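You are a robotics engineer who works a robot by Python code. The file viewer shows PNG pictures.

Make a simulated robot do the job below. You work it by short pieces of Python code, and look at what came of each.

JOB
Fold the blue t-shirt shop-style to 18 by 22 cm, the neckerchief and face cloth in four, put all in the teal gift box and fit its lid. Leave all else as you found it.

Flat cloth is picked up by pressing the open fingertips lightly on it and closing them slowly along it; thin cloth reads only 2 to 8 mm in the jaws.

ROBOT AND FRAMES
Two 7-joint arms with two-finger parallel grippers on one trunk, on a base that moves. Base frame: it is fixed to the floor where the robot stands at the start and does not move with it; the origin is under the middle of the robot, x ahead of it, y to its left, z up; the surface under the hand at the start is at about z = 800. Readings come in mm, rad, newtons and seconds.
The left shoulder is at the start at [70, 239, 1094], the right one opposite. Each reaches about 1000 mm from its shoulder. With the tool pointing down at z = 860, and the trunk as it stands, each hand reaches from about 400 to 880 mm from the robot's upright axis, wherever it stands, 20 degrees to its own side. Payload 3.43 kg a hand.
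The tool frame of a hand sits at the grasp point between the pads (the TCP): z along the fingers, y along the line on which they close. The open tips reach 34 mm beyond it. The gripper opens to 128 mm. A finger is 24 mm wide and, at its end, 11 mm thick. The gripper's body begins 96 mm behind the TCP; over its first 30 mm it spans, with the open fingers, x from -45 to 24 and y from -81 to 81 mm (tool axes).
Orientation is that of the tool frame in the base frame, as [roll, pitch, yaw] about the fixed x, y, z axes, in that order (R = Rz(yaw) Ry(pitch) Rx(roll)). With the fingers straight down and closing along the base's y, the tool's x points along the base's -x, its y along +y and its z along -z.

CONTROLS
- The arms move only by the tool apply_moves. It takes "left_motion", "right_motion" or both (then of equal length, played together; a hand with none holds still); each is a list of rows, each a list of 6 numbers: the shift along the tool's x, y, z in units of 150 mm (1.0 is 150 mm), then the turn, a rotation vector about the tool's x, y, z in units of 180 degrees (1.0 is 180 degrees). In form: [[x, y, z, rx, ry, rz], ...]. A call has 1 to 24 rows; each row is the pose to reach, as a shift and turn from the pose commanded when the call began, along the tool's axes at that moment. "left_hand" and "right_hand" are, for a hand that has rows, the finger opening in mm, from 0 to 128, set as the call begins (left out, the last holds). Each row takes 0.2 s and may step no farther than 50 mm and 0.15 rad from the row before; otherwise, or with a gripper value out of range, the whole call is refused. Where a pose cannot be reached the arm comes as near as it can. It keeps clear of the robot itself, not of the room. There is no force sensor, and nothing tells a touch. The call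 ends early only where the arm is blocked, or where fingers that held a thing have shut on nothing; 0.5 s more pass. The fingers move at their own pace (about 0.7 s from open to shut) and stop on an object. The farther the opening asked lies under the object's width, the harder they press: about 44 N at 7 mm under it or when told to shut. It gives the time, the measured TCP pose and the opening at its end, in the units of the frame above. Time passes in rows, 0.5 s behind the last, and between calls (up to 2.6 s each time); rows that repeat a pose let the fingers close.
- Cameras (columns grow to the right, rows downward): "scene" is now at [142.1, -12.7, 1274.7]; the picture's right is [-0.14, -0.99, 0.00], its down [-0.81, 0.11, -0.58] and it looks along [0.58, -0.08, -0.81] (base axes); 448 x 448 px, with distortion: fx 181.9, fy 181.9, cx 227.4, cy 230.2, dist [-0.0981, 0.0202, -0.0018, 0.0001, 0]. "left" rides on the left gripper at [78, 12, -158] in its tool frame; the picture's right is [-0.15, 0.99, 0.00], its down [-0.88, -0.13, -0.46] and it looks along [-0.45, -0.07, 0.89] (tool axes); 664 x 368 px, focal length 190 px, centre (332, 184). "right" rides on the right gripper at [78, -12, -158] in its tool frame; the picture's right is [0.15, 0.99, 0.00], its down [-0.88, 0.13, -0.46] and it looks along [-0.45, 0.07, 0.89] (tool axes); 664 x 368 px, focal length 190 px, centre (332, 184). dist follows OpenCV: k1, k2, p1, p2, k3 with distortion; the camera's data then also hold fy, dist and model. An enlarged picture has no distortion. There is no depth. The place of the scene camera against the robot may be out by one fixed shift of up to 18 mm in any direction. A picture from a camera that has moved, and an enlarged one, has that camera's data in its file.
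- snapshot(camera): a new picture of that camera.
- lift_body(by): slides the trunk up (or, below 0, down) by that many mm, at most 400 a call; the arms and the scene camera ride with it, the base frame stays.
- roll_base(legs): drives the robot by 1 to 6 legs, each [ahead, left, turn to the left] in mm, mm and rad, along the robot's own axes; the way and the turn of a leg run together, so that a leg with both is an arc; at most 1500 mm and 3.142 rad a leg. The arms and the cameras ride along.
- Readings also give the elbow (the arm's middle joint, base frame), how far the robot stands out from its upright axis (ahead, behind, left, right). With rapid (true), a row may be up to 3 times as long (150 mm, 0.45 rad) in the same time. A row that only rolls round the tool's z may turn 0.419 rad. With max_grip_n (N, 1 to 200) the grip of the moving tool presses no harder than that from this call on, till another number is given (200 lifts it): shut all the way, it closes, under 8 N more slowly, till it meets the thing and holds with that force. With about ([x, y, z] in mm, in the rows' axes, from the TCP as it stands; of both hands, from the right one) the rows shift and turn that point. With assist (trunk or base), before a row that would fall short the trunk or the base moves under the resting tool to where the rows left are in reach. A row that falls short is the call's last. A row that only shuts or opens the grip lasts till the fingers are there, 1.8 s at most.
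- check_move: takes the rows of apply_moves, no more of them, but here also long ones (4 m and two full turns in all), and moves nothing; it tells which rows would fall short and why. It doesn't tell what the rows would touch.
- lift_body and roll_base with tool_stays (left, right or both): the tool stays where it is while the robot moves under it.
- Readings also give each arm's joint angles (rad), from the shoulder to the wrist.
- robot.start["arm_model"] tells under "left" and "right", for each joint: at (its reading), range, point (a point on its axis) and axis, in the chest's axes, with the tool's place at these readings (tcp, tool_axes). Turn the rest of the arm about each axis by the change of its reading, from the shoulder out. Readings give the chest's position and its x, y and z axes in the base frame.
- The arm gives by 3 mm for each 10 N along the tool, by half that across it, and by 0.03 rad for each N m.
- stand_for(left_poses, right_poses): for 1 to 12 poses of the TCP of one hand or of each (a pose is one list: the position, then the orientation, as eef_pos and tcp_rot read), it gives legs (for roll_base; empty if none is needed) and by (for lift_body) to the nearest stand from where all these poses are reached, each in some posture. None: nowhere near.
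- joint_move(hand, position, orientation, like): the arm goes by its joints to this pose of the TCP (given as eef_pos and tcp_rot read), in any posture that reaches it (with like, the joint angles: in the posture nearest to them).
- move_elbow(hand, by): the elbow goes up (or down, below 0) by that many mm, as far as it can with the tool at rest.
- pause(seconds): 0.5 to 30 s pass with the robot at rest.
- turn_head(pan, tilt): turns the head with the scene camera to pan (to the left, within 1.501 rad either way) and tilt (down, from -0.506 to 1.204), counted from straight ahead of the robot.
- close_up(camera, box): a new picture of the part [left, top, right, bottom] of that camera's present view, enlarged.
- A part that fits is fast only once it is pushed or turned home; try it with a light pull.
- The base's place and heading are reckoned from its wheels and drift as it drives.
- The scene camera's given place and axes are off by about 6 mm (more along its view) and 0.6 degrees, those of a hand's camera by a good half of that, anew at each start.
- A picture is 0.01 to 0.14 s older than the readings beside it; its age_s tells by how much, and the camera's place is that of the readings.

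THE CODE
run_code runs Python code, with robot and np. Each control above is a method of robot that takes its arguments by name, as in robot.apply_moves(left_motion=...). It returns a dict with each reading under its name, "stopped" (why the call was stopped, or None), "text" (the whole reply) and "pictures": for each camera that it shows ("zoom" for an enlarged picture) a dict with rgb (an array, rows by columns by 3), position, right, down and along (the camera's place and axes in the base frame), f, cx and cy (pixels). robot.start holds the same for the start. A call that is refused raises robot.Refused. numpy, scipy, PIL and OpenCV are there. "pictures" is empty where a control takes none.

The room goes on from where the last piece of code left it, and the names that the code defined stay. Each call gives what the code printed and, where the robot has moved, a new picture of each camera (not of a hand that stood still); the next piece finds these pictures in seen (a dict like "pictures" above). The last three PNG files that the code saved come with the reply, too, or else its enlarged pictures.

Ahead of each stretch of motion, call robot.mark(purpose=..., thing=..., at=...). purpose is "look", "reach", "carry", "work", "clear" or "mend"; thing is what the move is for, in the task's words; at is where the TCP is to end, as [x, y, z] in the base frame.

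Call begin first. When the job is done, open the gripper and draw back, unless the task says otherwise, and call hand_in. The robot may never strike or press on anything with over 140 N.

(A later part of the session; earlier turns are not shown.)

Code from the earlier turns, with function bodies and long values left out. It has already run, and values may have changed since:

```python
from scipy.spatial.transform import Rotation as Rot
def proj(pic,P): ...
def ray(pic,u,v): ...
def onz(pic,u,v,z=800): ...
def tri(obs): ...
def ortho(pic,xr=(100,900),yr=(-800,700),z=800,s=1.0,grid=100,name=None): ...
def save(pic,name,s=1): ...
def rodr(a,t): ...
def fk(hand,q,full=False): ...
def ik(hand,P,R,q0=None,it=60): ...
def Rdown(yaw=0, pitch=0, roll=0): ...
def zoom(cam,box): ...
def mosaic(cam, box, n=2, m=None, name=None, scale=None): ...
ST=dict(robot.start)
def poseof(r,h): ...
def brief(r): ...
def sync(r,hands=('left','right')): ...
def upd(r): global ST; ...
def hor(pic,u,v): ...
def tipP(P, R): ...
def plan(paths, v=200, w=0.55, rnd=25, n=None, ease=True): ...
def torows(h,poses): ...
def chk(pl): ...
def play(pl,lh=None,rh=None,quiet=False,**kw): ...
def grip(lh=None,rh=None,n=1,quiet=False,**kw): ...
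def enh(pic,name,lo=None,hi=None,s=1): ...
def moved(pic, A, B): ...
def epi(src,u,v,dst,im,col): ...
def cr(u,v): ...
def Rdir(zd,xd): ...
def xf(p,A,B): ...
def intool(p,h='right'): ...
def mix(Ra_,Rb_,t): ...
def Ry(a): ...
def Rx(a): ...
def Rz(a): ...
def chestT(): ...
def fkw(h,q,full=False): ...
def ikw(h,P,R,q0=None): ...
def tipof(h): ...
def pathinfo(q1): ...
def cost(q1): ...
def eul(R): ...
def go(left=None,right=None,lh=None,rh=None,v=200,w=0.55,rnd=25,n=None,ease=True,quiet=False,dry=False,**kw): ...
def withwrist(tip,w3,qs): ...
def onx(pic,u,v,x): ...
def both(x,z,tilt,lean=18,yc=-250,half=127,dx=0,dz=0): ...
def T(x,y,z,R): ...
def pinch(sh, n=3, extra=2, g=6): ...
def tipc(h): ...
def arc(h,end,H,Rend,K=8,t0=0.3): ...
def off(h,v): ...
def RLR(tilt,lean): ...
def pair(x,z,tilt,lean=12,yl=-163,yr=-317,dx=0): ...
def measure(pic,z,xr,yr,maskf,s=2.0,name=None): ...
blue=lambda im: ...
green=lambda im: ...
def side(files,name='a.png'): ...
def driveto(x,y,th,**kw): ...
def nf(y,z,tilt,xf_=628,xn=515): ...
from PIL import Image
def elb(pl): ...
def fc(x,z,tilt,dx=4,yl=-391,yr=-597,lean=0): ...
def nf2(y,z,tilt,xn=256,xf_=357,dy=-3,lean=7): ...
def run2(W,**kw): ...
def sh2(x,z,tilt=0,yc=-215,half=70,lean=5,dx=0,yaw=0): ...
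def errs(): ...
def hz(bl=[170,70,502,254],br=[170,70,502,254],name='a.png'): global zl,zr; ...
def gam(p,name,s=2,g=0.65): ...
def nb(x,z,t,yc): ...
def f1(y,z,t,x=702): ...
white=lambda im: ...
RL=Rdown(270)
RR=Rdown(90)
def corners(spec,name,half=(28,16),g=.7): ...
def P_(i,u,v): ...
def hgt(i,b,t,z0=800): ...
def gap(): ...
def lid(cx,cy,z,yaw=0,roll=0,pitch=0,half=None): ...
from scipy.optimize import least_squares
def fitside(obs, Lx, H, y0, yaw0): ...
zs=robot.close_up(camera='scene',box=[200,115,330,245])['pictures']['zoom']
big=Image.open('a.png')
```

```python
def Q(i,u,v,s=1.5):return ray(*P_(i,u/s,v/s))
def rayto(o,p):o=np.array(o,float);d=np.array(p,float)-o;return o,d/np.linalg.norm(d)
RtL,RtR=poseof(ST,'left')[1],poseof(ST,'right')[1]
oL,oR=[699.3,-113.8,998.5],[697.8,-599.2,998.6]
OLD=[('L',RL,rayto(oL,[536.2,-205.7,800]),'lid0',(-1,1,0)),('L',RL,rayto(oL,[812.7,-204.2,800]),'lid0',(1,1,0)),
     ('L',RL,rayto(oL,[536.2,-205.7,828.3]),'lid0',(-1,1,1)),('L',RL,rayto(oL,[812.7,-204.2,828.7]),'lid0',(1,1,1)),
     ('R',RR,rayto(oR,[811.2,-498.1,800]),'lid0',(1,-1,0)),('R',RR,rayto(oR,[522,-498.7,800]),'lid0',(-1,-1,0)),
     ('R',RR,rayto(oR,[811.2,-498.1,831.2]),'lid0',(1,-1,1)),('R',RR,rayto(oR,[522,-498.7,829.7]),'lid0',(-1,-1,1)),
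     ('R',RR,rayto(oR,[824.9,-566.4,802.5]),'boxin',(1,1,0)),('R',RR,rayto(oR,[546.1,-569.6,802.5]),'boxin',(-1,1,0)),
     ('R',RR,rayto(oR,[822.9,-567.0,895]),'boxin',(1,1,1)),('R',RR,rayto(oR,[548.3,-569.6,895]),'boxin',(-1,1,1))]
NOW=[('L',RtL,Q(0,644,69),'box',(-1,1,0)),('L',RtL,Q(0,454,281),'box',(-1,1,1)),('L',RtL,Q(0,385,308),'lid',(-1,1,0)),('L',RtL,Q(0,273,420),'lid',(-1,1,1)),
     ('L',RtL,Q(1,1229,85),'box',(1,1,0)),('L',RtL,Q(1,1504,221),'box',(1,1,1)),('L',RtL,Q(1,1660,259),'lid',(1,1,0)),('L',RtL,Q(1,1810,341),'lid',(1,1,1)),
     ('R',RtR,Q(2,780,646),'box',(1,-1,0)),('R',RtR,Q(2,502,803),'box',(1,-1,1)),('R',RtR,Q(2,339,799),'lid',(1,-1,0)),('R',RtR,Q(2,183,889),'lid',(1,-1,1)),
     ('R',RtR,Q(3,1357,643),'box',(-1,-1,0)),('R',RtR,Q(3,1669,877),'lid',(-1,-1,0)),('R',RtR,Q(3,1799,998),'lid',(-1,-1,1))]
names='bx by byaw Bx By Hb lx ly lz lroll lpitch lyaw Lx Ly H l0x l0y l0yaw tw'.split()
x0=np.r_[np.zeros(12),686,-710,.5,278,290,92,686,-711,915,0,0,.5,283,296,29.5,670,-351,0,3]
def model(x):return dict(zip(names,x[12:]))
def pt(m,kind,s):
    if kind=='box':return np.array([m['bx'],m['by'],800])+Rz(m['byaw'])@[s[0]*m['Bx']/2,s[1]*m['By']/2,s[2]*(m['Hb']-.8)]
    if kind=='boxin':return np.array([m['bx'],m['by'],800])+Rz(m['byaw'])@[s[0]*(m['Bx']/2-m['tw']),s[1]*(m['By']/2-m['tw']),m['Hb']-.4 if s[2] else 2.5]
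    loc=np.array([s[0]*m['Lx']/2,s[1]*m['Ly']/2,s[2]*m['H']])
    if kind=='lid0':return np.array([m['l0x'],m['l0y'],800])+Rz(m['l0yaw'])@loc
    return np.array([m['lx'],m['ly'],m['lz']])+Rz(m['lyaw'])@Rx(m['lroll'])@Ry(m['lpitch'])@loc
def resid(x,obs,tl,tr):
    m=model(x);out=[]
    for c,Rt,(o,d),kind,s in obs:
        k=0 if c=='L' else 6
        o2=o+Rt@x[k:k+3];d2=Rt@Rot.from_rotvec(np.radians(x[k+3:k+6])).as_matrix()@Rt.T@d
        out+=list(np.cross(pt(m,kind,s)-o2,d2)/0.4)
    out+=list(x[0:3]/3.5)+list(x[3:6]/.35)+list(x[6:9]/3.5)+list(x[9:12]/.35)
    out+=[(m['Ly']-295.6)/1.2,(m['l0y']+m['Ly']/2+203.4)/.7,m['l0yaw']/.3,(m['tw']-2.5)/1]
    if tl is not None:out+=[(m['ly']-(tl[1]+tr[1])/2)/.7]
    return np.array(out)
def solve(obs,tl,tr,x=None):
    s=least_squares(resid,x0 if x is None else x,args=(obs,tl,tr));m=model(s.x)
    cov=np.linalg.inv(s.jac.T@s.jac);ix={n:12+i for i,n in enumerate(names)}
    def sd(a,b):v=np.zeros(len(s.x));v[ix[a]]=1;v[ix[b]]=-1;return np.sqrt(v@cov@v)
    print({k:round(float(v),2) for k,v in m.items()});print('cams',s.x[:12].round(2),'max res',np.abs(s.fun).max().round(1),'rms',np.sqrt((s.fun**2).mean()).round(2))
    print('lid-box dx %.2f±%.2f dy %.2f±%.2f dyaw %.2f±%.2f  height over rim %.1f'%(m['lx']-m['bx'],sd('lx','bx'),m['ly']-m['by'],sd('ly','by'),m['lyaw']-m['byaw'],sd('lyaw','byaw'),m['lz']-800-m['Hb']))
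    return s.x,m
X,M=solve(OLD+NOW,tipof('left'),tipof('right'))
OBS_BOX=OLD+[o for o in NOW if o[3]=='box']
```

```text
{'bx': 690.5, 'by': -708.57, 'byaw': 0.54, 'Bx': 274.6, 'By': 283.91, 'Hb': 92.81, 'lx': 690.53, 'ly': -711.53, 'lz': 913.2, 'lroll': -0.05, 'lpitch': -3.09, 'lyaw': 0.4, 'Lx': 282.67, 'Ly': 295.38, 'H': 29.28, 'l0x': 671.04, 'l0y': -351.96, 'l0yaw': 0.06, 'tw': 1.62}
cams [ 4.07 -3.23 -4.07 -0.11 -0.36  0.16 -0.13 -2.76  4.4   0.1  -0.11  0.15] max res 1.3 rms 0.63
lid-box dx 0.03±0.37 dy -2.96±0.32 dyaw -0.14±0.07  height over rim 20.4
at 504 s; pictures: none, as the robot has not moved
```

```python
robot.mark(purpose='carry',thing='lid',at=[691,-865,945])
r=run2([lid(690.2,-707.2,920,.64,0,-1.2),lid(690.2,-707.2,912,.64,0,-1.2)],v=35,w=.12,rnd=2);gap()
Z=corners([('left',236,185),('left',436,156),('right',228,160),('right',432,186)],'a.png',g=.55)
big=Image.open('a.png');big.resize((big.width*3//2,big.height*3//2),Image.LANCZOS).save('a.png')
zs=robot.close_up(camera='scene',box=[215,135,325,245])['pictures']['zoom'];gam(zs,'z.png',g=.7)
```

```text
t=506.0 stop=None base=[10.5, -353.9, -0.298] chest=[17.1, -356.9, 1158.7]
 left: [ 688.3 -550.1  945.8] w=79.9 err=[ 0.6 -0.2 -0.2] [ 0.007  0.    -0.002] elbow=[567.0, -230.0, 1209.0] q=[1.698, 0.176, -1.728, 1.229, -1.433, 1.487, 2.916]
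 right: [ 692.1 -868.7  944.3] w=80.3 err=[ 0.9 -4.2 -1.7] [-0.005  0.    -0.   ] elbow=[343.0, -871.0, 1180.0] q=[1.627, 0.447, -1.623, 0.862, -1.525, 1.557, 1.676]
L [ 689.  -549.9  911.8] R [ 692.8 -868.9  910.3] gap 319.0 cmd 314.6 squeeze 4.4
tile 664 368
at 506 s; pictures: scene, right, left, a.png, z.png
```

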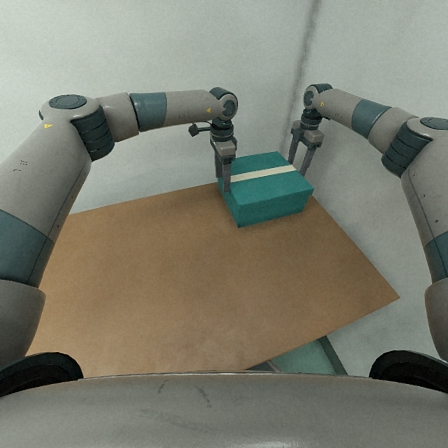

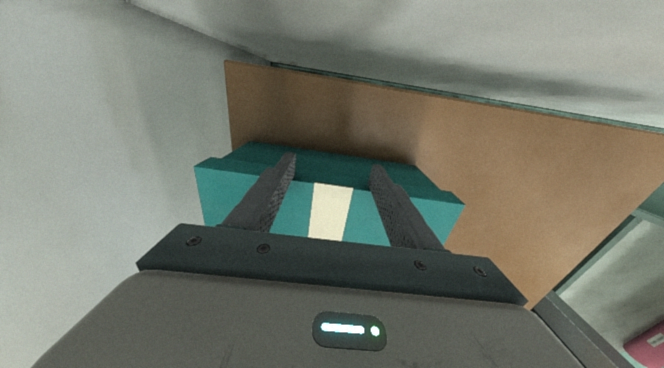

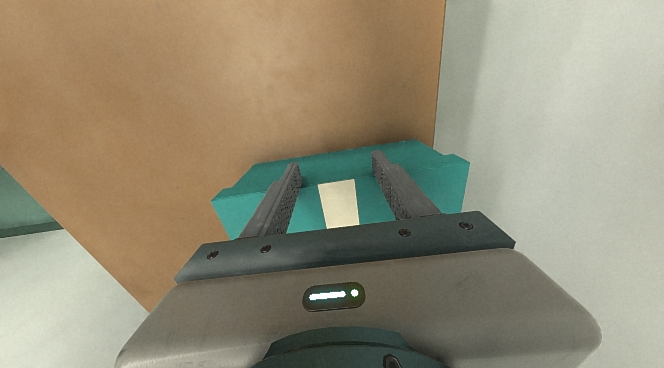

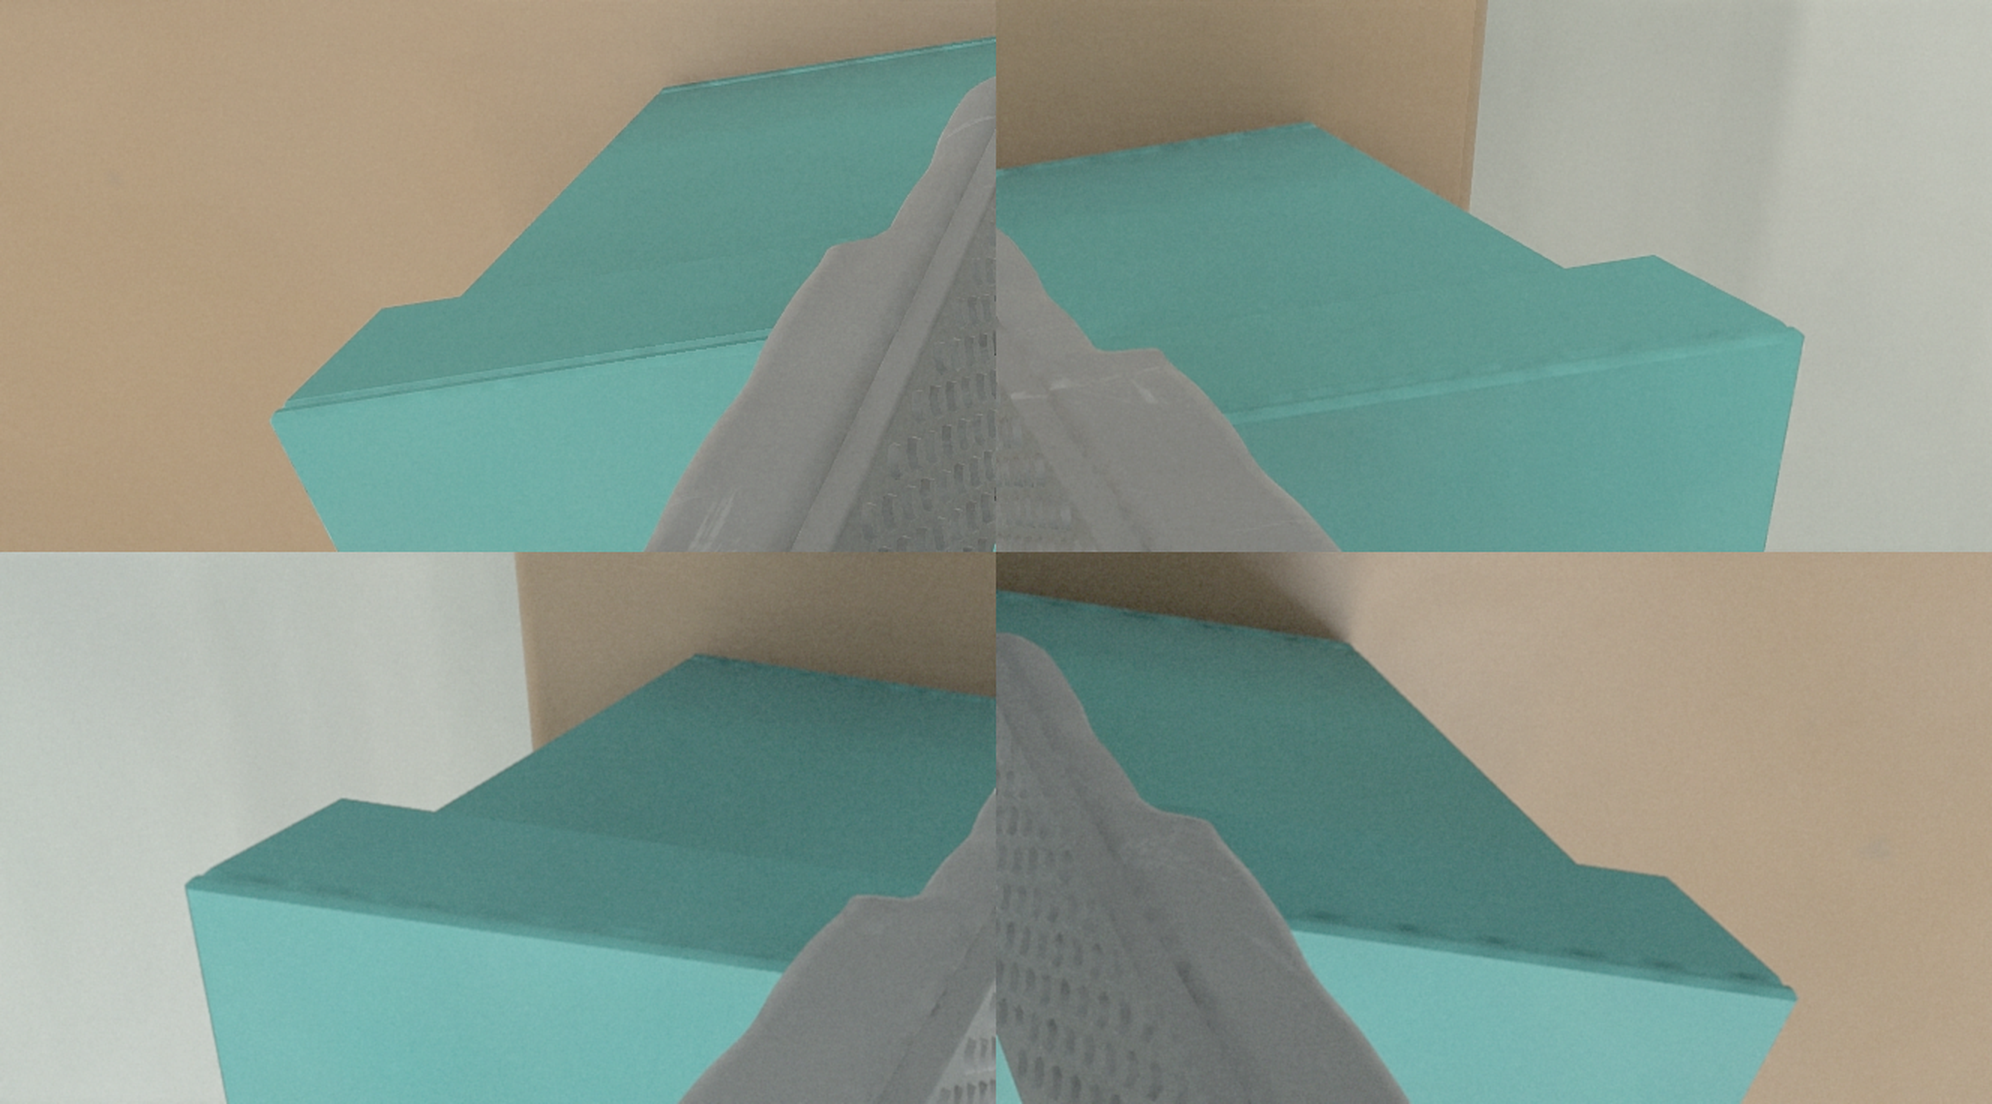

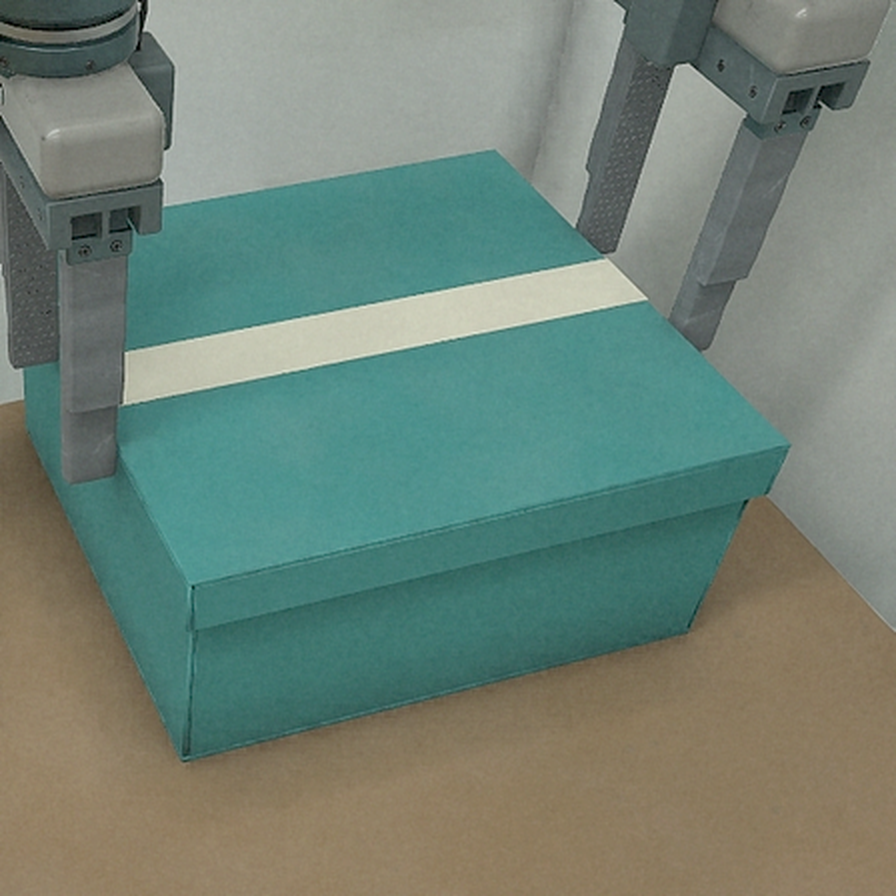

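```python
print(tipof('left'),tipof('right'))
print(X)
```

```text
[ 688.998 -549.856  911.808] [ 692.802 -868.862  910.308]
[   4.068   -3.23    -4.068   -0.107   -0.36     0.156   -0.134   -2.759
    4.402    0.102   -0.114    0.149  690.503 -708.567    0.54   274.601
  283.913   92.809  690.53  -711.527  913.204   -0.05    -3.089    0.401
  282.665  295.385   29.281  671.042 -351.956    0.058    1.616]
at 506 s; pictures: none, as the robot has not moved
```

```python
RLt=poseof(ST,'left')[1];RRt=poseof(ST,'right')[1]
new=[('L',RLt,Q(0,665,87),'box',(-1,1,0)),('L',RLt,Q(0,383,309),'lid',(-1,1,0)),('L',RLt,Q(0,271,421),'lid',(-1,1,1)),
('L',RLt,Q(1,1311,122),'box',(1,1,0)),('L',RLt,Q(1,1654,255),'lid',(1,1,0)),('L',RLt,Q(1,1804,337),'lid',(1,1,1)),
('R',RRt,Q(2,696,654),'box',(1,-1,0)),('R',RRt,Q(2,342,798),'lid',(1,-1,0)),('R',RRt,Q(2,185,887),'lid',(1,-1,1)),
('R',RRt,Q(3,1349,644),'box',(-1,-1,0)),('R',RRt,Q(3,1666,877),'lid',(-1,-1,0)),('R',RRt,Q(3,1797,998),'lid',(-1,-1,1))]
X2,m2=solve(OBS_BOX+new,tipof('left'),tipof('right'),X)
gap();errs()
s=robot.snapshot(camera='scene')['pictures']['scene'];gam(s,'s.png',g=.8)
```

```text
{'bx': 689.15, 'by': -708.59, 'byaw': 0.53, 'Bx': 274.22, 'By': 283.95, 'Hb': 92.99, 'lx': 689.41, 'ly': -708.54, 'lz': 896.98, 'lroll': 0.11, 'lpitch': 0.24, 'lyaw': 0.6, 'Lx': 282.66, 'Ly': 295.14, 'H': 29.34, 'l0x': 669.68, 'l0y': -351.97, 'l0yaw': 0.06, 'tw': 1.5}
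cams [ 4.06 -4.19 -4.01 -0.04 -0.4   0.19 -0.32 -1.57  4.35  0.08 -0.09  0.13] max res 1.5 rms 0.64
lid-box dx 0.26±0.36 dy 0.05±0.31 dyaw 0.07±0.06  height over rim 4.0
L [ 689.  -549.9  911.8] R [ 692.8 -868.9  910.3] gap 319.0 cmd 314.6 squeeze 4.4
left tip [ 689.  -549.9  911.8] cmd [ 688.4 -549.9  912. ] rot err [ 0.007  0.    -0.002] w 79.9
right tip [ 692.8 -868.9  910.3] cmd [ 692.  -864.5  912. ] rot err [-0.005  0.    -0.   ] w 80.3
at 506 s; pictures: s.png
```

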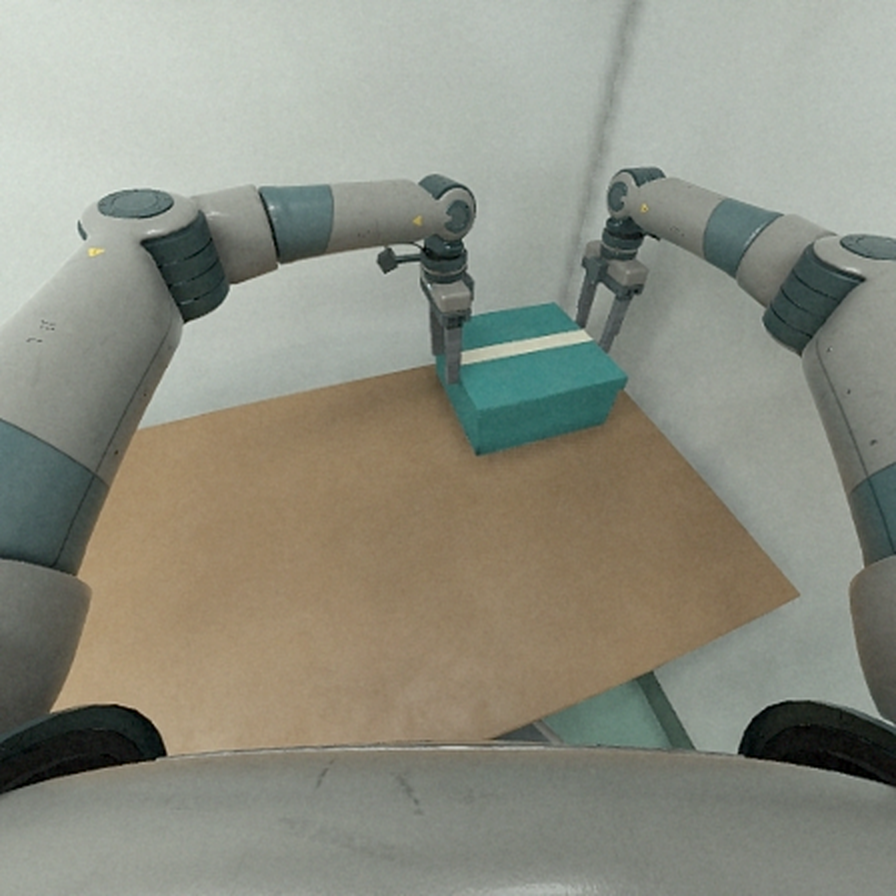

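```python
robot.mark(purpose='carry',thing='lid of the teal gift box',at=[690,-550,930])
run2([lid(690.1,-707.2,897,.62,0,-1.2)],v=20)
gap();errs()
for h in ('left','right'): gam(robot.snapshot(camera=h)['pictures'][h],h+'.png',g=.7)
```

```text
t=507.6 stop=None base=[10.5, -353.8, -0.298] chest=[17.2, -356.9, 1158.7]
 left: [ 688.5 -550.3  930.8] w=79.9 err=[ 0.8 -0.4 -0.2] [ 0.009 -0.002 -0.002] elbow=[568.0, -231.0, 1200.0] q=[1.679, 0.176, -1.737, 1.229, -1.447, 1.47, 2.918]
 right: [ 692.4 -868.6  930.1] w=80.3 err=[ 1.3 -4.1 -0.9] [-0.005  0.    -0.   ] elbow=[343.0, -871.0, 1172.0] q=[1.607, 0.447, -1.625, 0.864, -1.532, 1.538, 1.677]
L [ 689.3 -550.   896.8] R [ 693.1 -868.8  896.1] gap 318.8 cmd 314.6 squeeze 4.2
left tip [ 689.3 -550.   896.8] cmd [ 688.4 -549.9  897. ] rot err [ 0.009 -0.002 -0.002] w 79.9
right tip [ 693.1 -868.8  896.1] cmd [ 691.8 -864.5  897. ] rot err [-0.005  0.    -0.   ] w 80.3
at 508 s; pictures: scene, right, left, left.png, right.png
```

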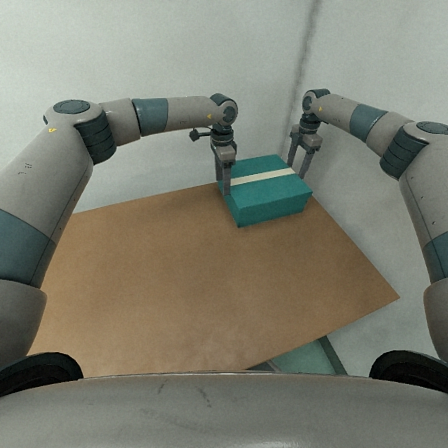

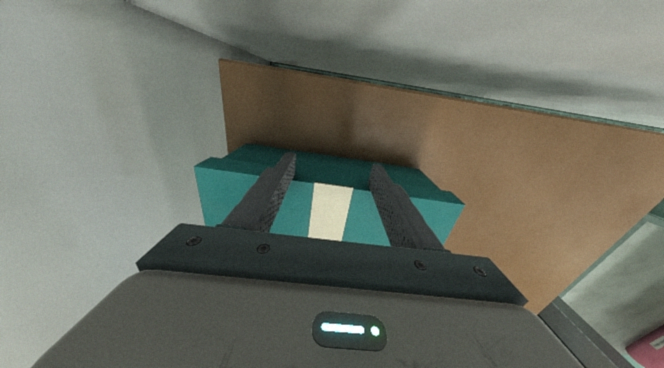

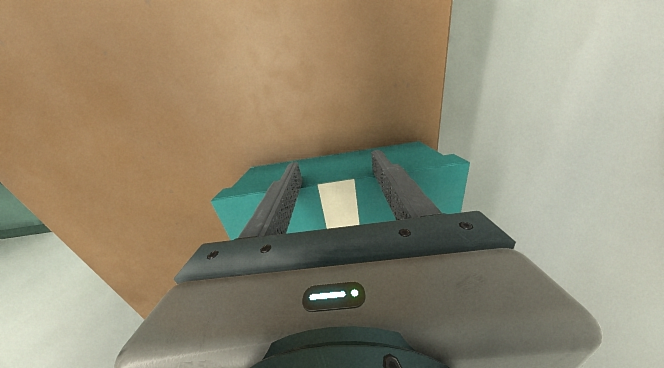

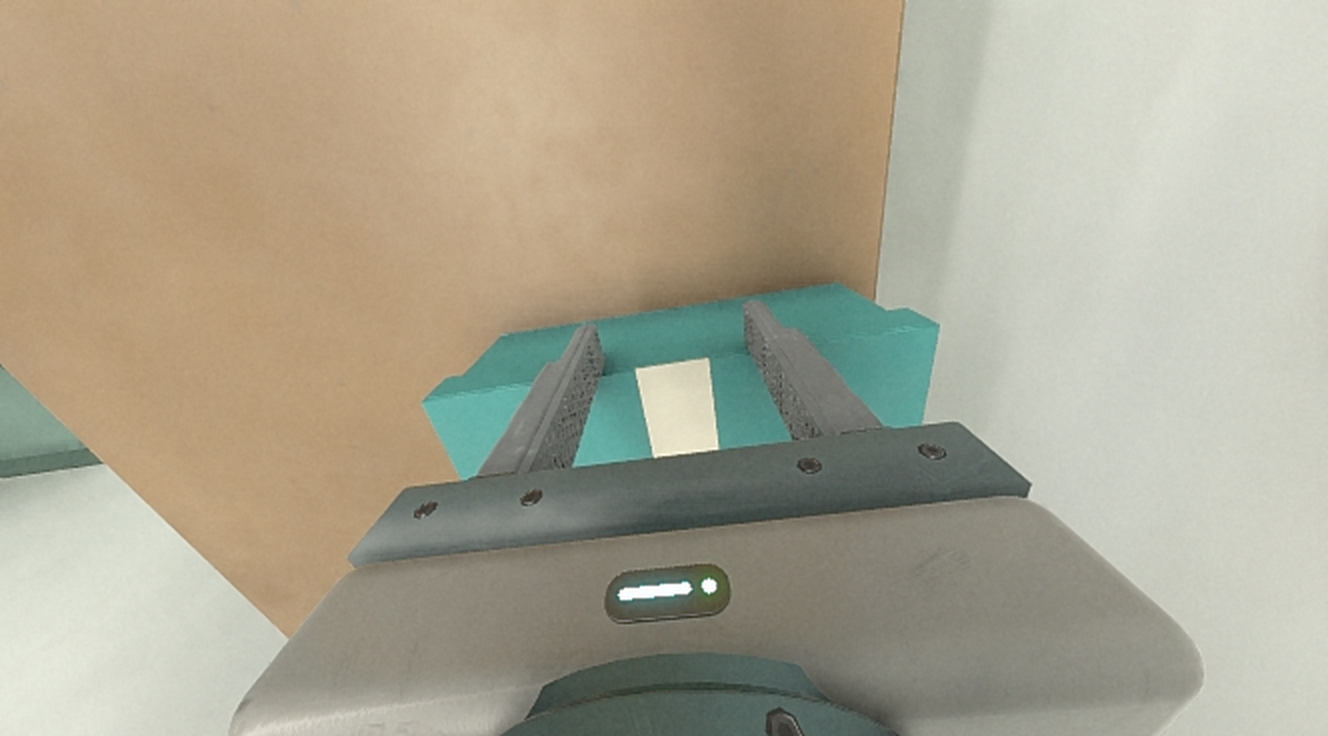

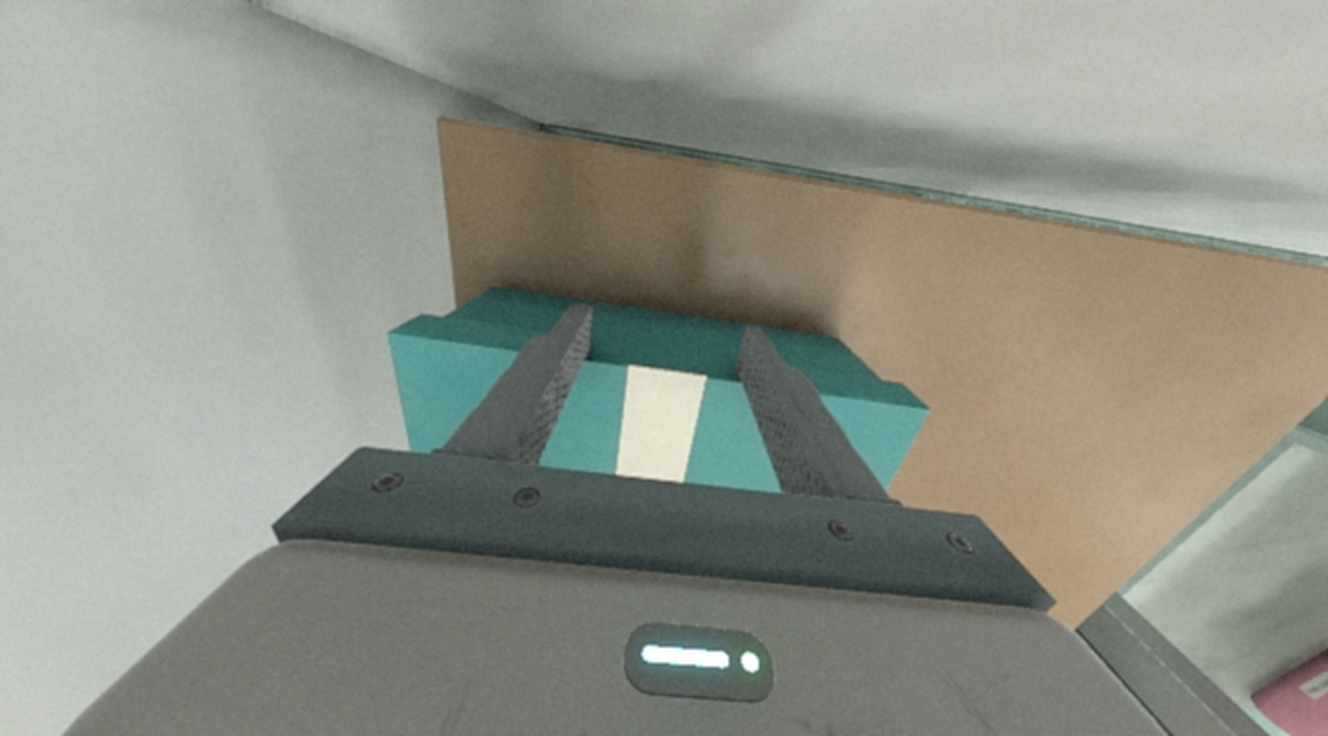

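```python
Z=corners([('left',232,185),('left',442,155),('right',222,155),('right',440,187)],'c.png',g=.6)
im=Image.open('c.png');im.resize((int(im.width*1.5),int(im.height*1.5)),Image.LANCZOS).save('c.png')
```

```text
tile 664 368
at 508 s; pictures: c.png
```

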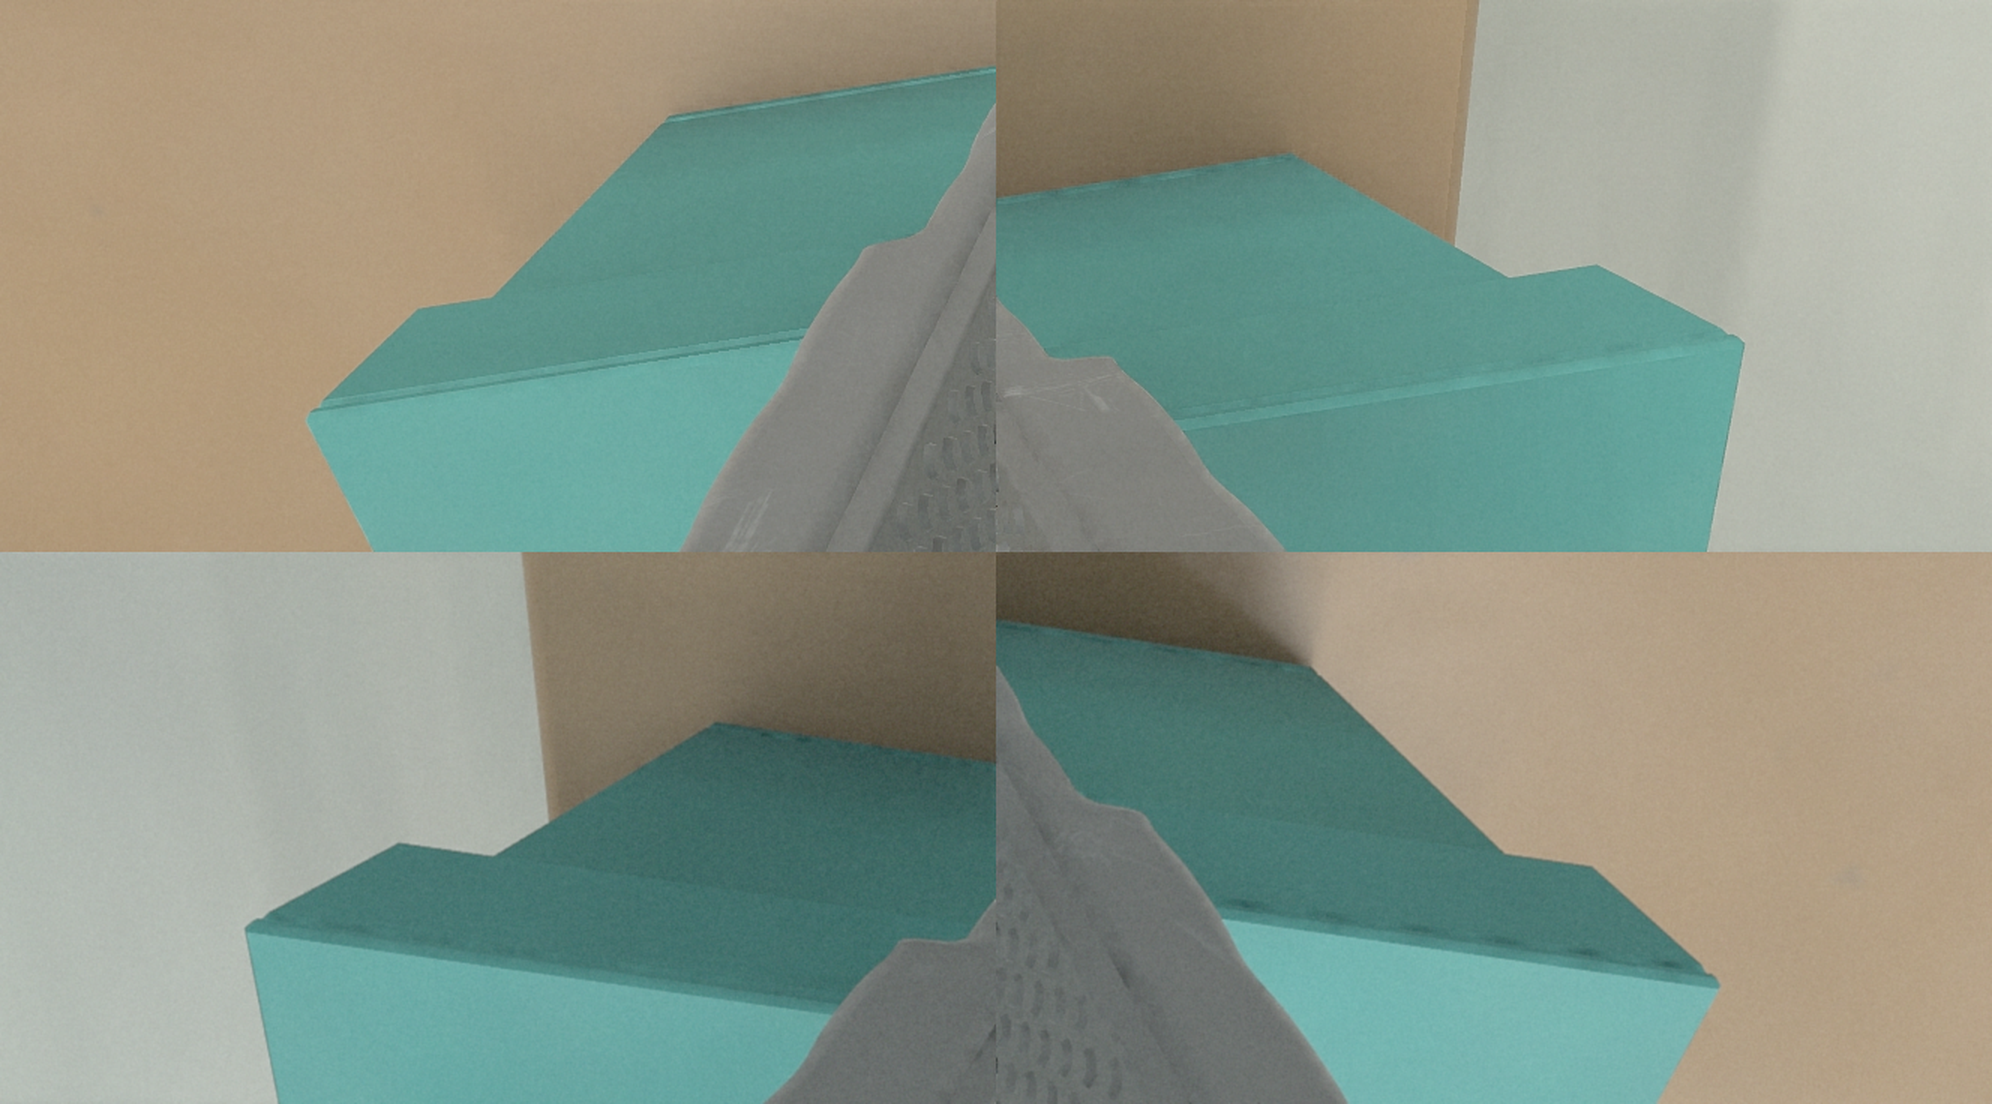

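```python
def fitlid(px,x=None,held=True):
    RLt=poseof(ST,'left')[1];RRt=poseof(ST,'right')[1]
    sg=[(-1,1),(1,1),(1,-1),(-1,-1)];new=[]
    for i,(b,lb,lt) in enumerate(px):
        c,R=('L',RLt) if i<2 else ('R',RRt)
        if b:new.append((c,R,Q(i,*b),'box',sg[i]+(0,)))
        if lb:new.append((c,R,Q(i,*lb),'lid',sg[i]+(0,)))
        if lt:new.append((c,R,Q(i,*lt),'lid',sg[i]+(1,)))
    return solve(OBS_BOX+new,tipof('left') if held else None,tipof('right') if held else None,X2 if x is None else x)
X3,m3=fitlid([((669,116),(418,309),(306,417)),((1293,153),(1597,264),(1745,344)),((716,723),(399,843),(244,929)),((1311,666),(1593,867),(1720,987))])
```

```text
{'bx': 689.2, 'by': -708.5, 'byaw': 0.53, 'Bx': 274.35, 'By': 283.94, 'Hb': 93.11, 'lx': 689.71, 'ly': -708.54, 'lz': 882.34, 'lroll': -0.08, 'lpitch': 0.19, 'lyaw': 0.59, 'Lx': 282.96, 'Ly': 294.89, 'H': 29.32, 'l0x': 669.75, 'l0y': -351.86, 'l0yaw': 0.05, 'tw': 1.41}
cams [ 4.01 -4.15 -4.22 -0.05 -0.37  0.19 -0.47 -1.5   4.09  0.1  -0.08  0.15] max res 1.6 rms 0.64
lid-box dx 0.51±0.35 dy -0.04±0.30 dyaw 0.05±0.06  height over rim -10.8
at 508 s; pictures: none, as the robot has not moved
```

```python
robot.mark(purpose='carry',thing='lid of the teal gift box',at=[690,-550,913])
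run2([lid(690.0,-707.2,878.5,.62,0,-1.2)],v=20)
gap();errs()
Z=corners([('left',228,188),('left',446,158),('right',218,158),('right',444,190)],'c.png',g=.6)
im=Image.open('c.png');im.resize((int(im.width*1.5),int(im.height*1.5)),Image.LANCZOS).save('c.png')
```

```text
t=509.5 stop=None base=[10.5, -353.8, -0.298] chest=[16.1, -356.4, 1158.9]
 left: [ 688.1 -549.9  913.8] w=79.9 err=[0.5 0.  1.3] [ 0.005 -0.002 -0.002] elbow=[569.0, -232.0, 1194.0] q=[1.667, 0.173, -1.766, 1.227, -1.447, 1.433, 2.918]
 right: [ 691.8 -868.5  913.6] w=80.3 err=[ 0.8 -4.   1.1] [-0.005  0.    -0.002] elbow=[344.0, -870.0, 1163.0] q=[1.585, 0.445, -1.628, 0.86, -1.538, 1.515, 1.674]
L [ 688.9 -549.7  879.8] R [ 692.5 -868.7  879.6] gap 318.9 cmd 314.6 squeeze 4.4
left tip [ 688.9 -549.7  879.8] cmd [ 688.3 -549.9  878.5] rot err [ 0.005 -0.002 -0.002] w 79.9
right tip [ 692.5 -868.7  879.6] cmd [ 691.7 -864.5  878.5] rot err [-0.005  0.    -0.002] w 80.3
tile 664 368
at 510 s; pictures: scene, right, left, c.png
```

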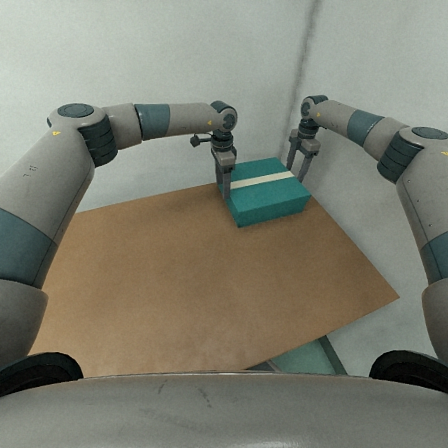

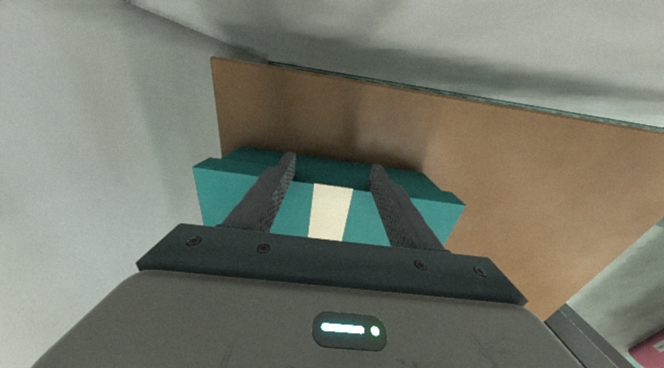

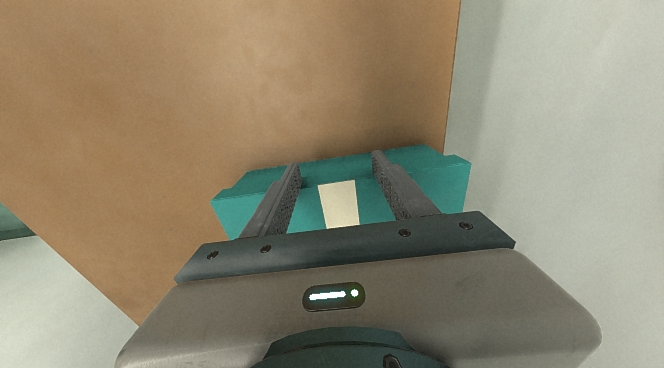

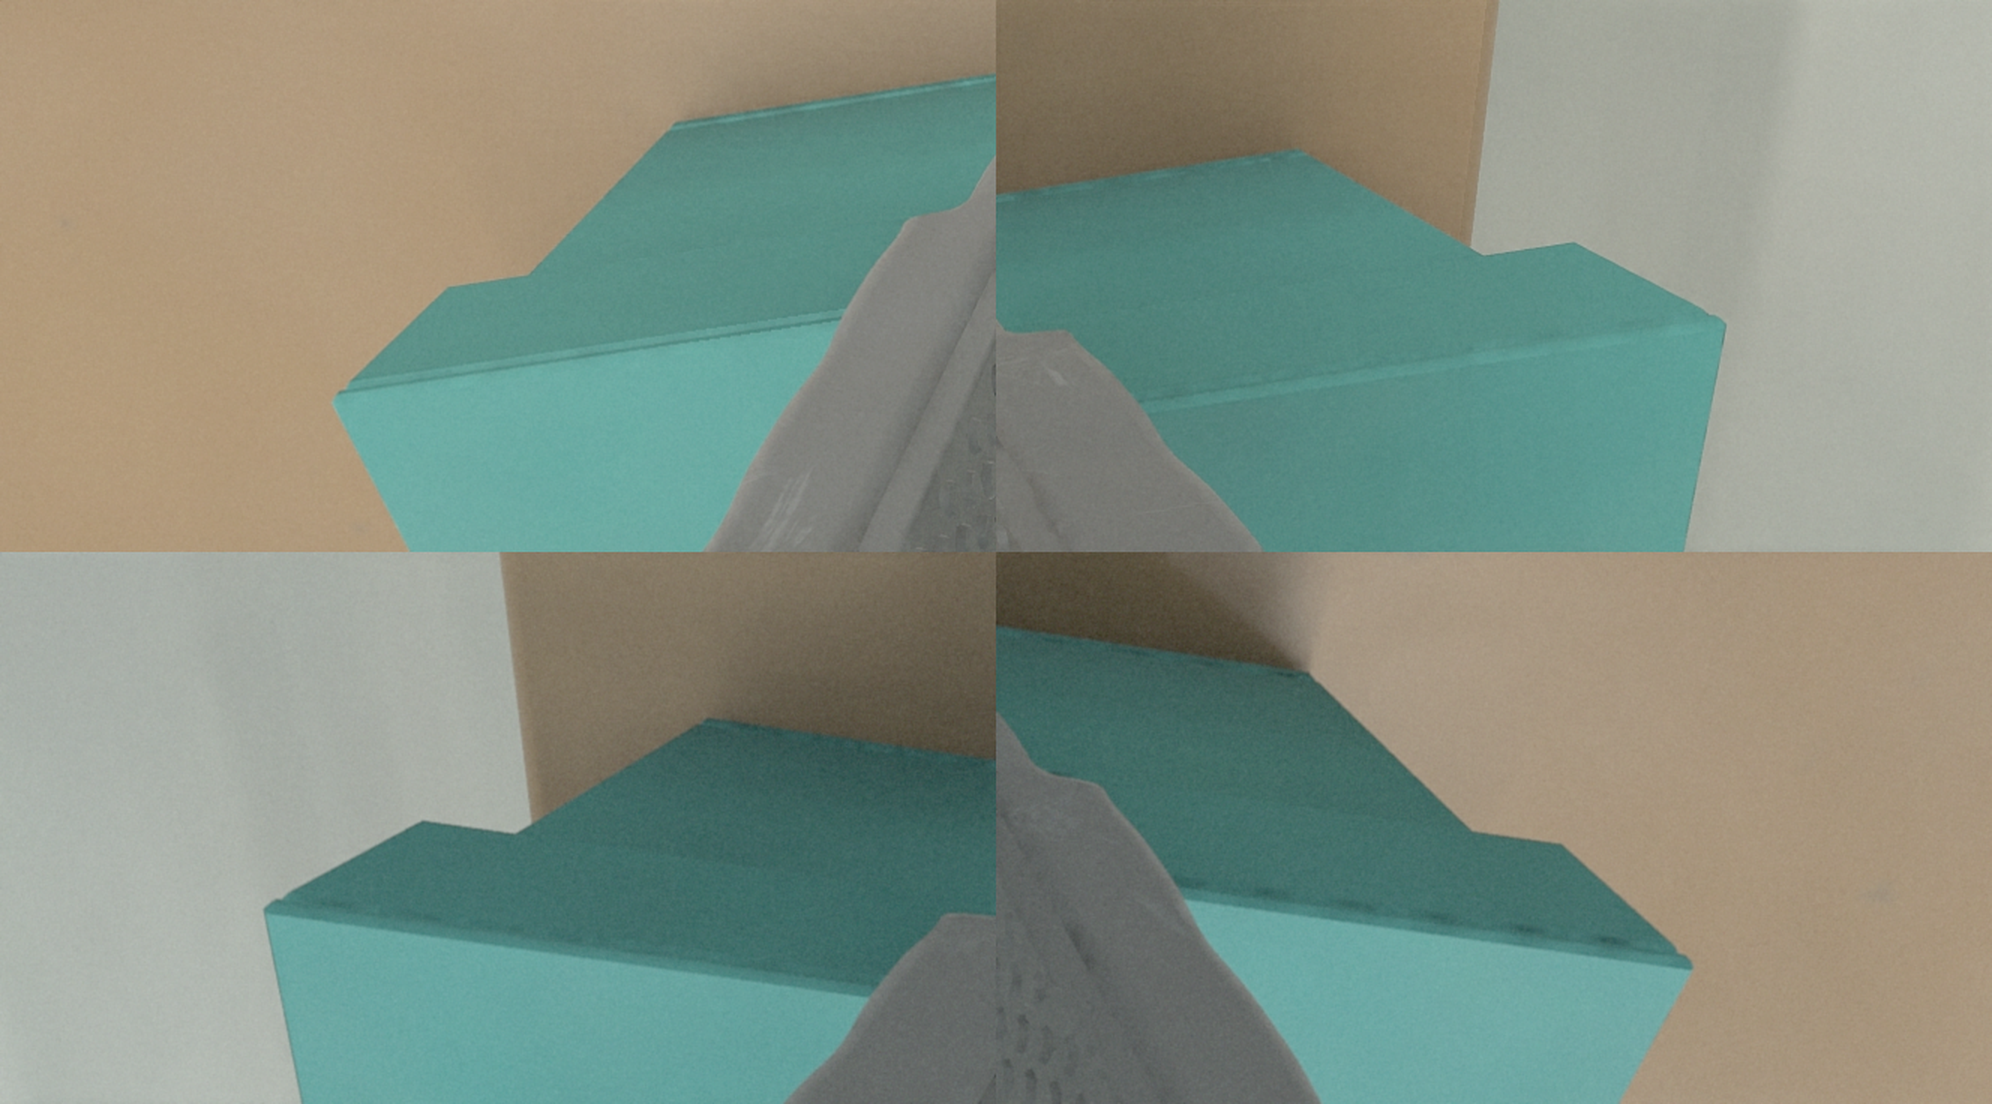

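```python
X4,m4=fitlid([((675,122),(448,287),(331,400)),((1299,150),(1575,242),(1726,325)),((707,718),(423,821),(264,909)),((1309,672),(1562,844),(1694,967))])
```

```text
{'bx': 689.43, 'by': -708.51, 'byaw': 0.52, 'Bx': 274.7, 'By': 283.9, 'Hb': 93.19, 'lx': 689.52, 'ly': -708.26, 'lz': 867.29, 'lroll': -0.05, 'lpitch': 0.01, 'lyaw': 0.57, 'Lx': 283.38, 'Ly': 294.83, 'H': 29.36, 'l0x': 670.01, 'l0y': -351.93, 'l0yaw': 0.05, 'tw': 1.46}
cams [ 3.99 -3.97 -4.6  -0.07 -0.35  0.17 -0.35 -1.9   3.92  0.07 -0.08  0.14] max res 1.6 rms 0.63
lid-box dx 0.09±0.35 dy 0.25±0.29 dyaw 0.05±0.06  height over rim -25.9
at 510 s; pictures: none, as the robot has not moved
```

```python
W=[lid(690,-708.8,881,.6,0,-1.0,164),lid(690,-708.8,906,.6,0,-.4,164),lid(690,-708.8,908,.6,0,0,134),lid(690,-708.8,899,.6,0,0,134)]
run2(W,v=60,rnd=6,dry=True)
```

```text
8 rows every row is in reach
at 510 s; pictures: scene
```

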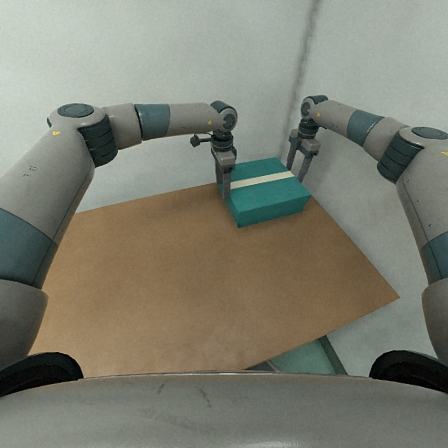

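```python
robot.mark(purpose='reach',thing='lid of the teal gift box',at=[689,-575,933])
run2(W,v=50,rnd=5)
gap()
robot.mark(purpose='work',thing='lid of the teal gift box',at=[689,-575,923])
run2([lid(690,-708.8,888,.6,0,0,134)],v=15)
gap();errs()
```

```text
t=512.6 stop=None base=[10.5, -353.8, -0.298] chest=[16.9, -356.8, 1158.8]
 left: [ 688.6 -575.2  932.7] w=79.9 err=[ 0.  -0.4 -0.3] [ 0.004 -0.002 -0.002] elbow=[562.0, -259.0, 1200.0] q=[1.679, 0.108, -1.744, 1.126, -1.41, 1.473, 2.88]
 right: [ 692.5 -843.2  932.1] w=80.3 err=[ 1.1 -0.4 -0.9] [-0.002  0.     0.   ] elbow=[349.0, -863.0, 1173.0] q=[1.609, 0.424, -1.623, 0.89, -1.525, 1.56, 1.726]
L [ 688.7 -575.1  898.7] R [ 692.5 -843.3  898.1] gap 268.2 cmd 268.0 squeeze 0.2
t=513.9 stop=None base=[10.5, -353.9, -0.298] chest=[13.8, -355.3, 1159.2]
 left: [ 688.3 -574.2  930.3] w=79.9 err=[-0.3  0.6  8.3] [-0.     0.    -0.001] elbow=[562.0, -260.0, 1197.0] q=[1.67, 0.106, -1.744, 1.112, -1.41, 1.468, 2.869]
 right: [ 691.2 -842.6  930. ] w=80.3 err=[-0.2  0.2  8. ] [-0.002  0.     0.   ] elbow=[351.0, -861.0, 1171.0] q=[1.602, 0.419, -1.623, 0.874, -1.525, 1.557, 1.716]
L [ 688.3 -574.2  896.3] R [ 691.2 -842.7  896. ] gap 268.5 cmd 268.0 squeeze 0.5
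left tip [ 688.3 -574.2  896.3] cmd [ 688.6 -574.8  888. ] rot err [-0.     0.    -0.001] w 79.9
right tip [ 691.2 -842.7  896. ] cmd [ 691.4 -842.8  888. ] rot err [-0.002  0.     0.   ] w 80.3
at 514 s; pictures: scene, right, left
```

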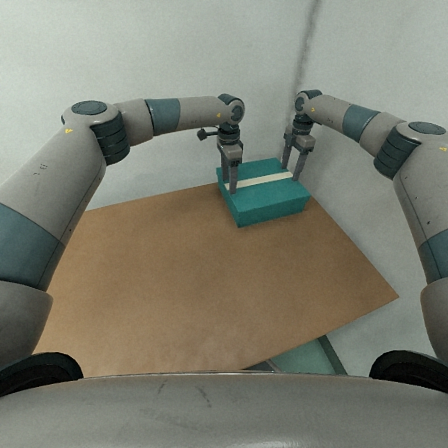

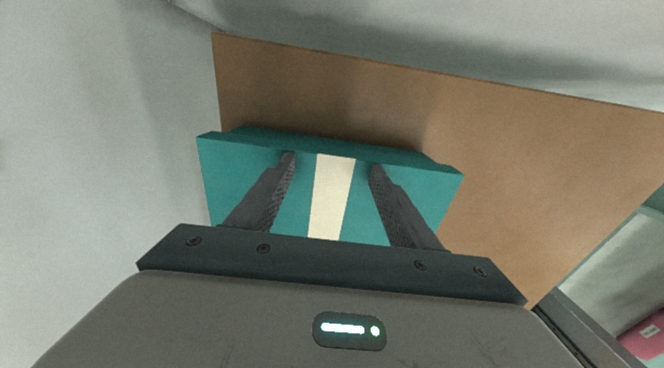

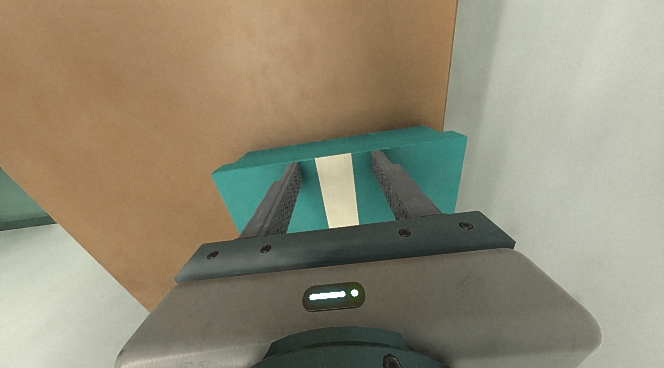

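```python
Z=corners([('left',236,163),('left',442,135),('right',222,135),('right',440,163)],'c.png',g=.6)
im=Image.open('c.png');im.resize((int(im.width*1.5),int(im.height*1.5)),Image.LANCZOS).save('c.png')
p=robot.close_up(camera='scene',box=[210,140,320,250])['pictures']['zoom'];gam(p,'s.png',g=.7)
```

```text
tile 664 368
at 514 s; pictures: c.png, s.png
```

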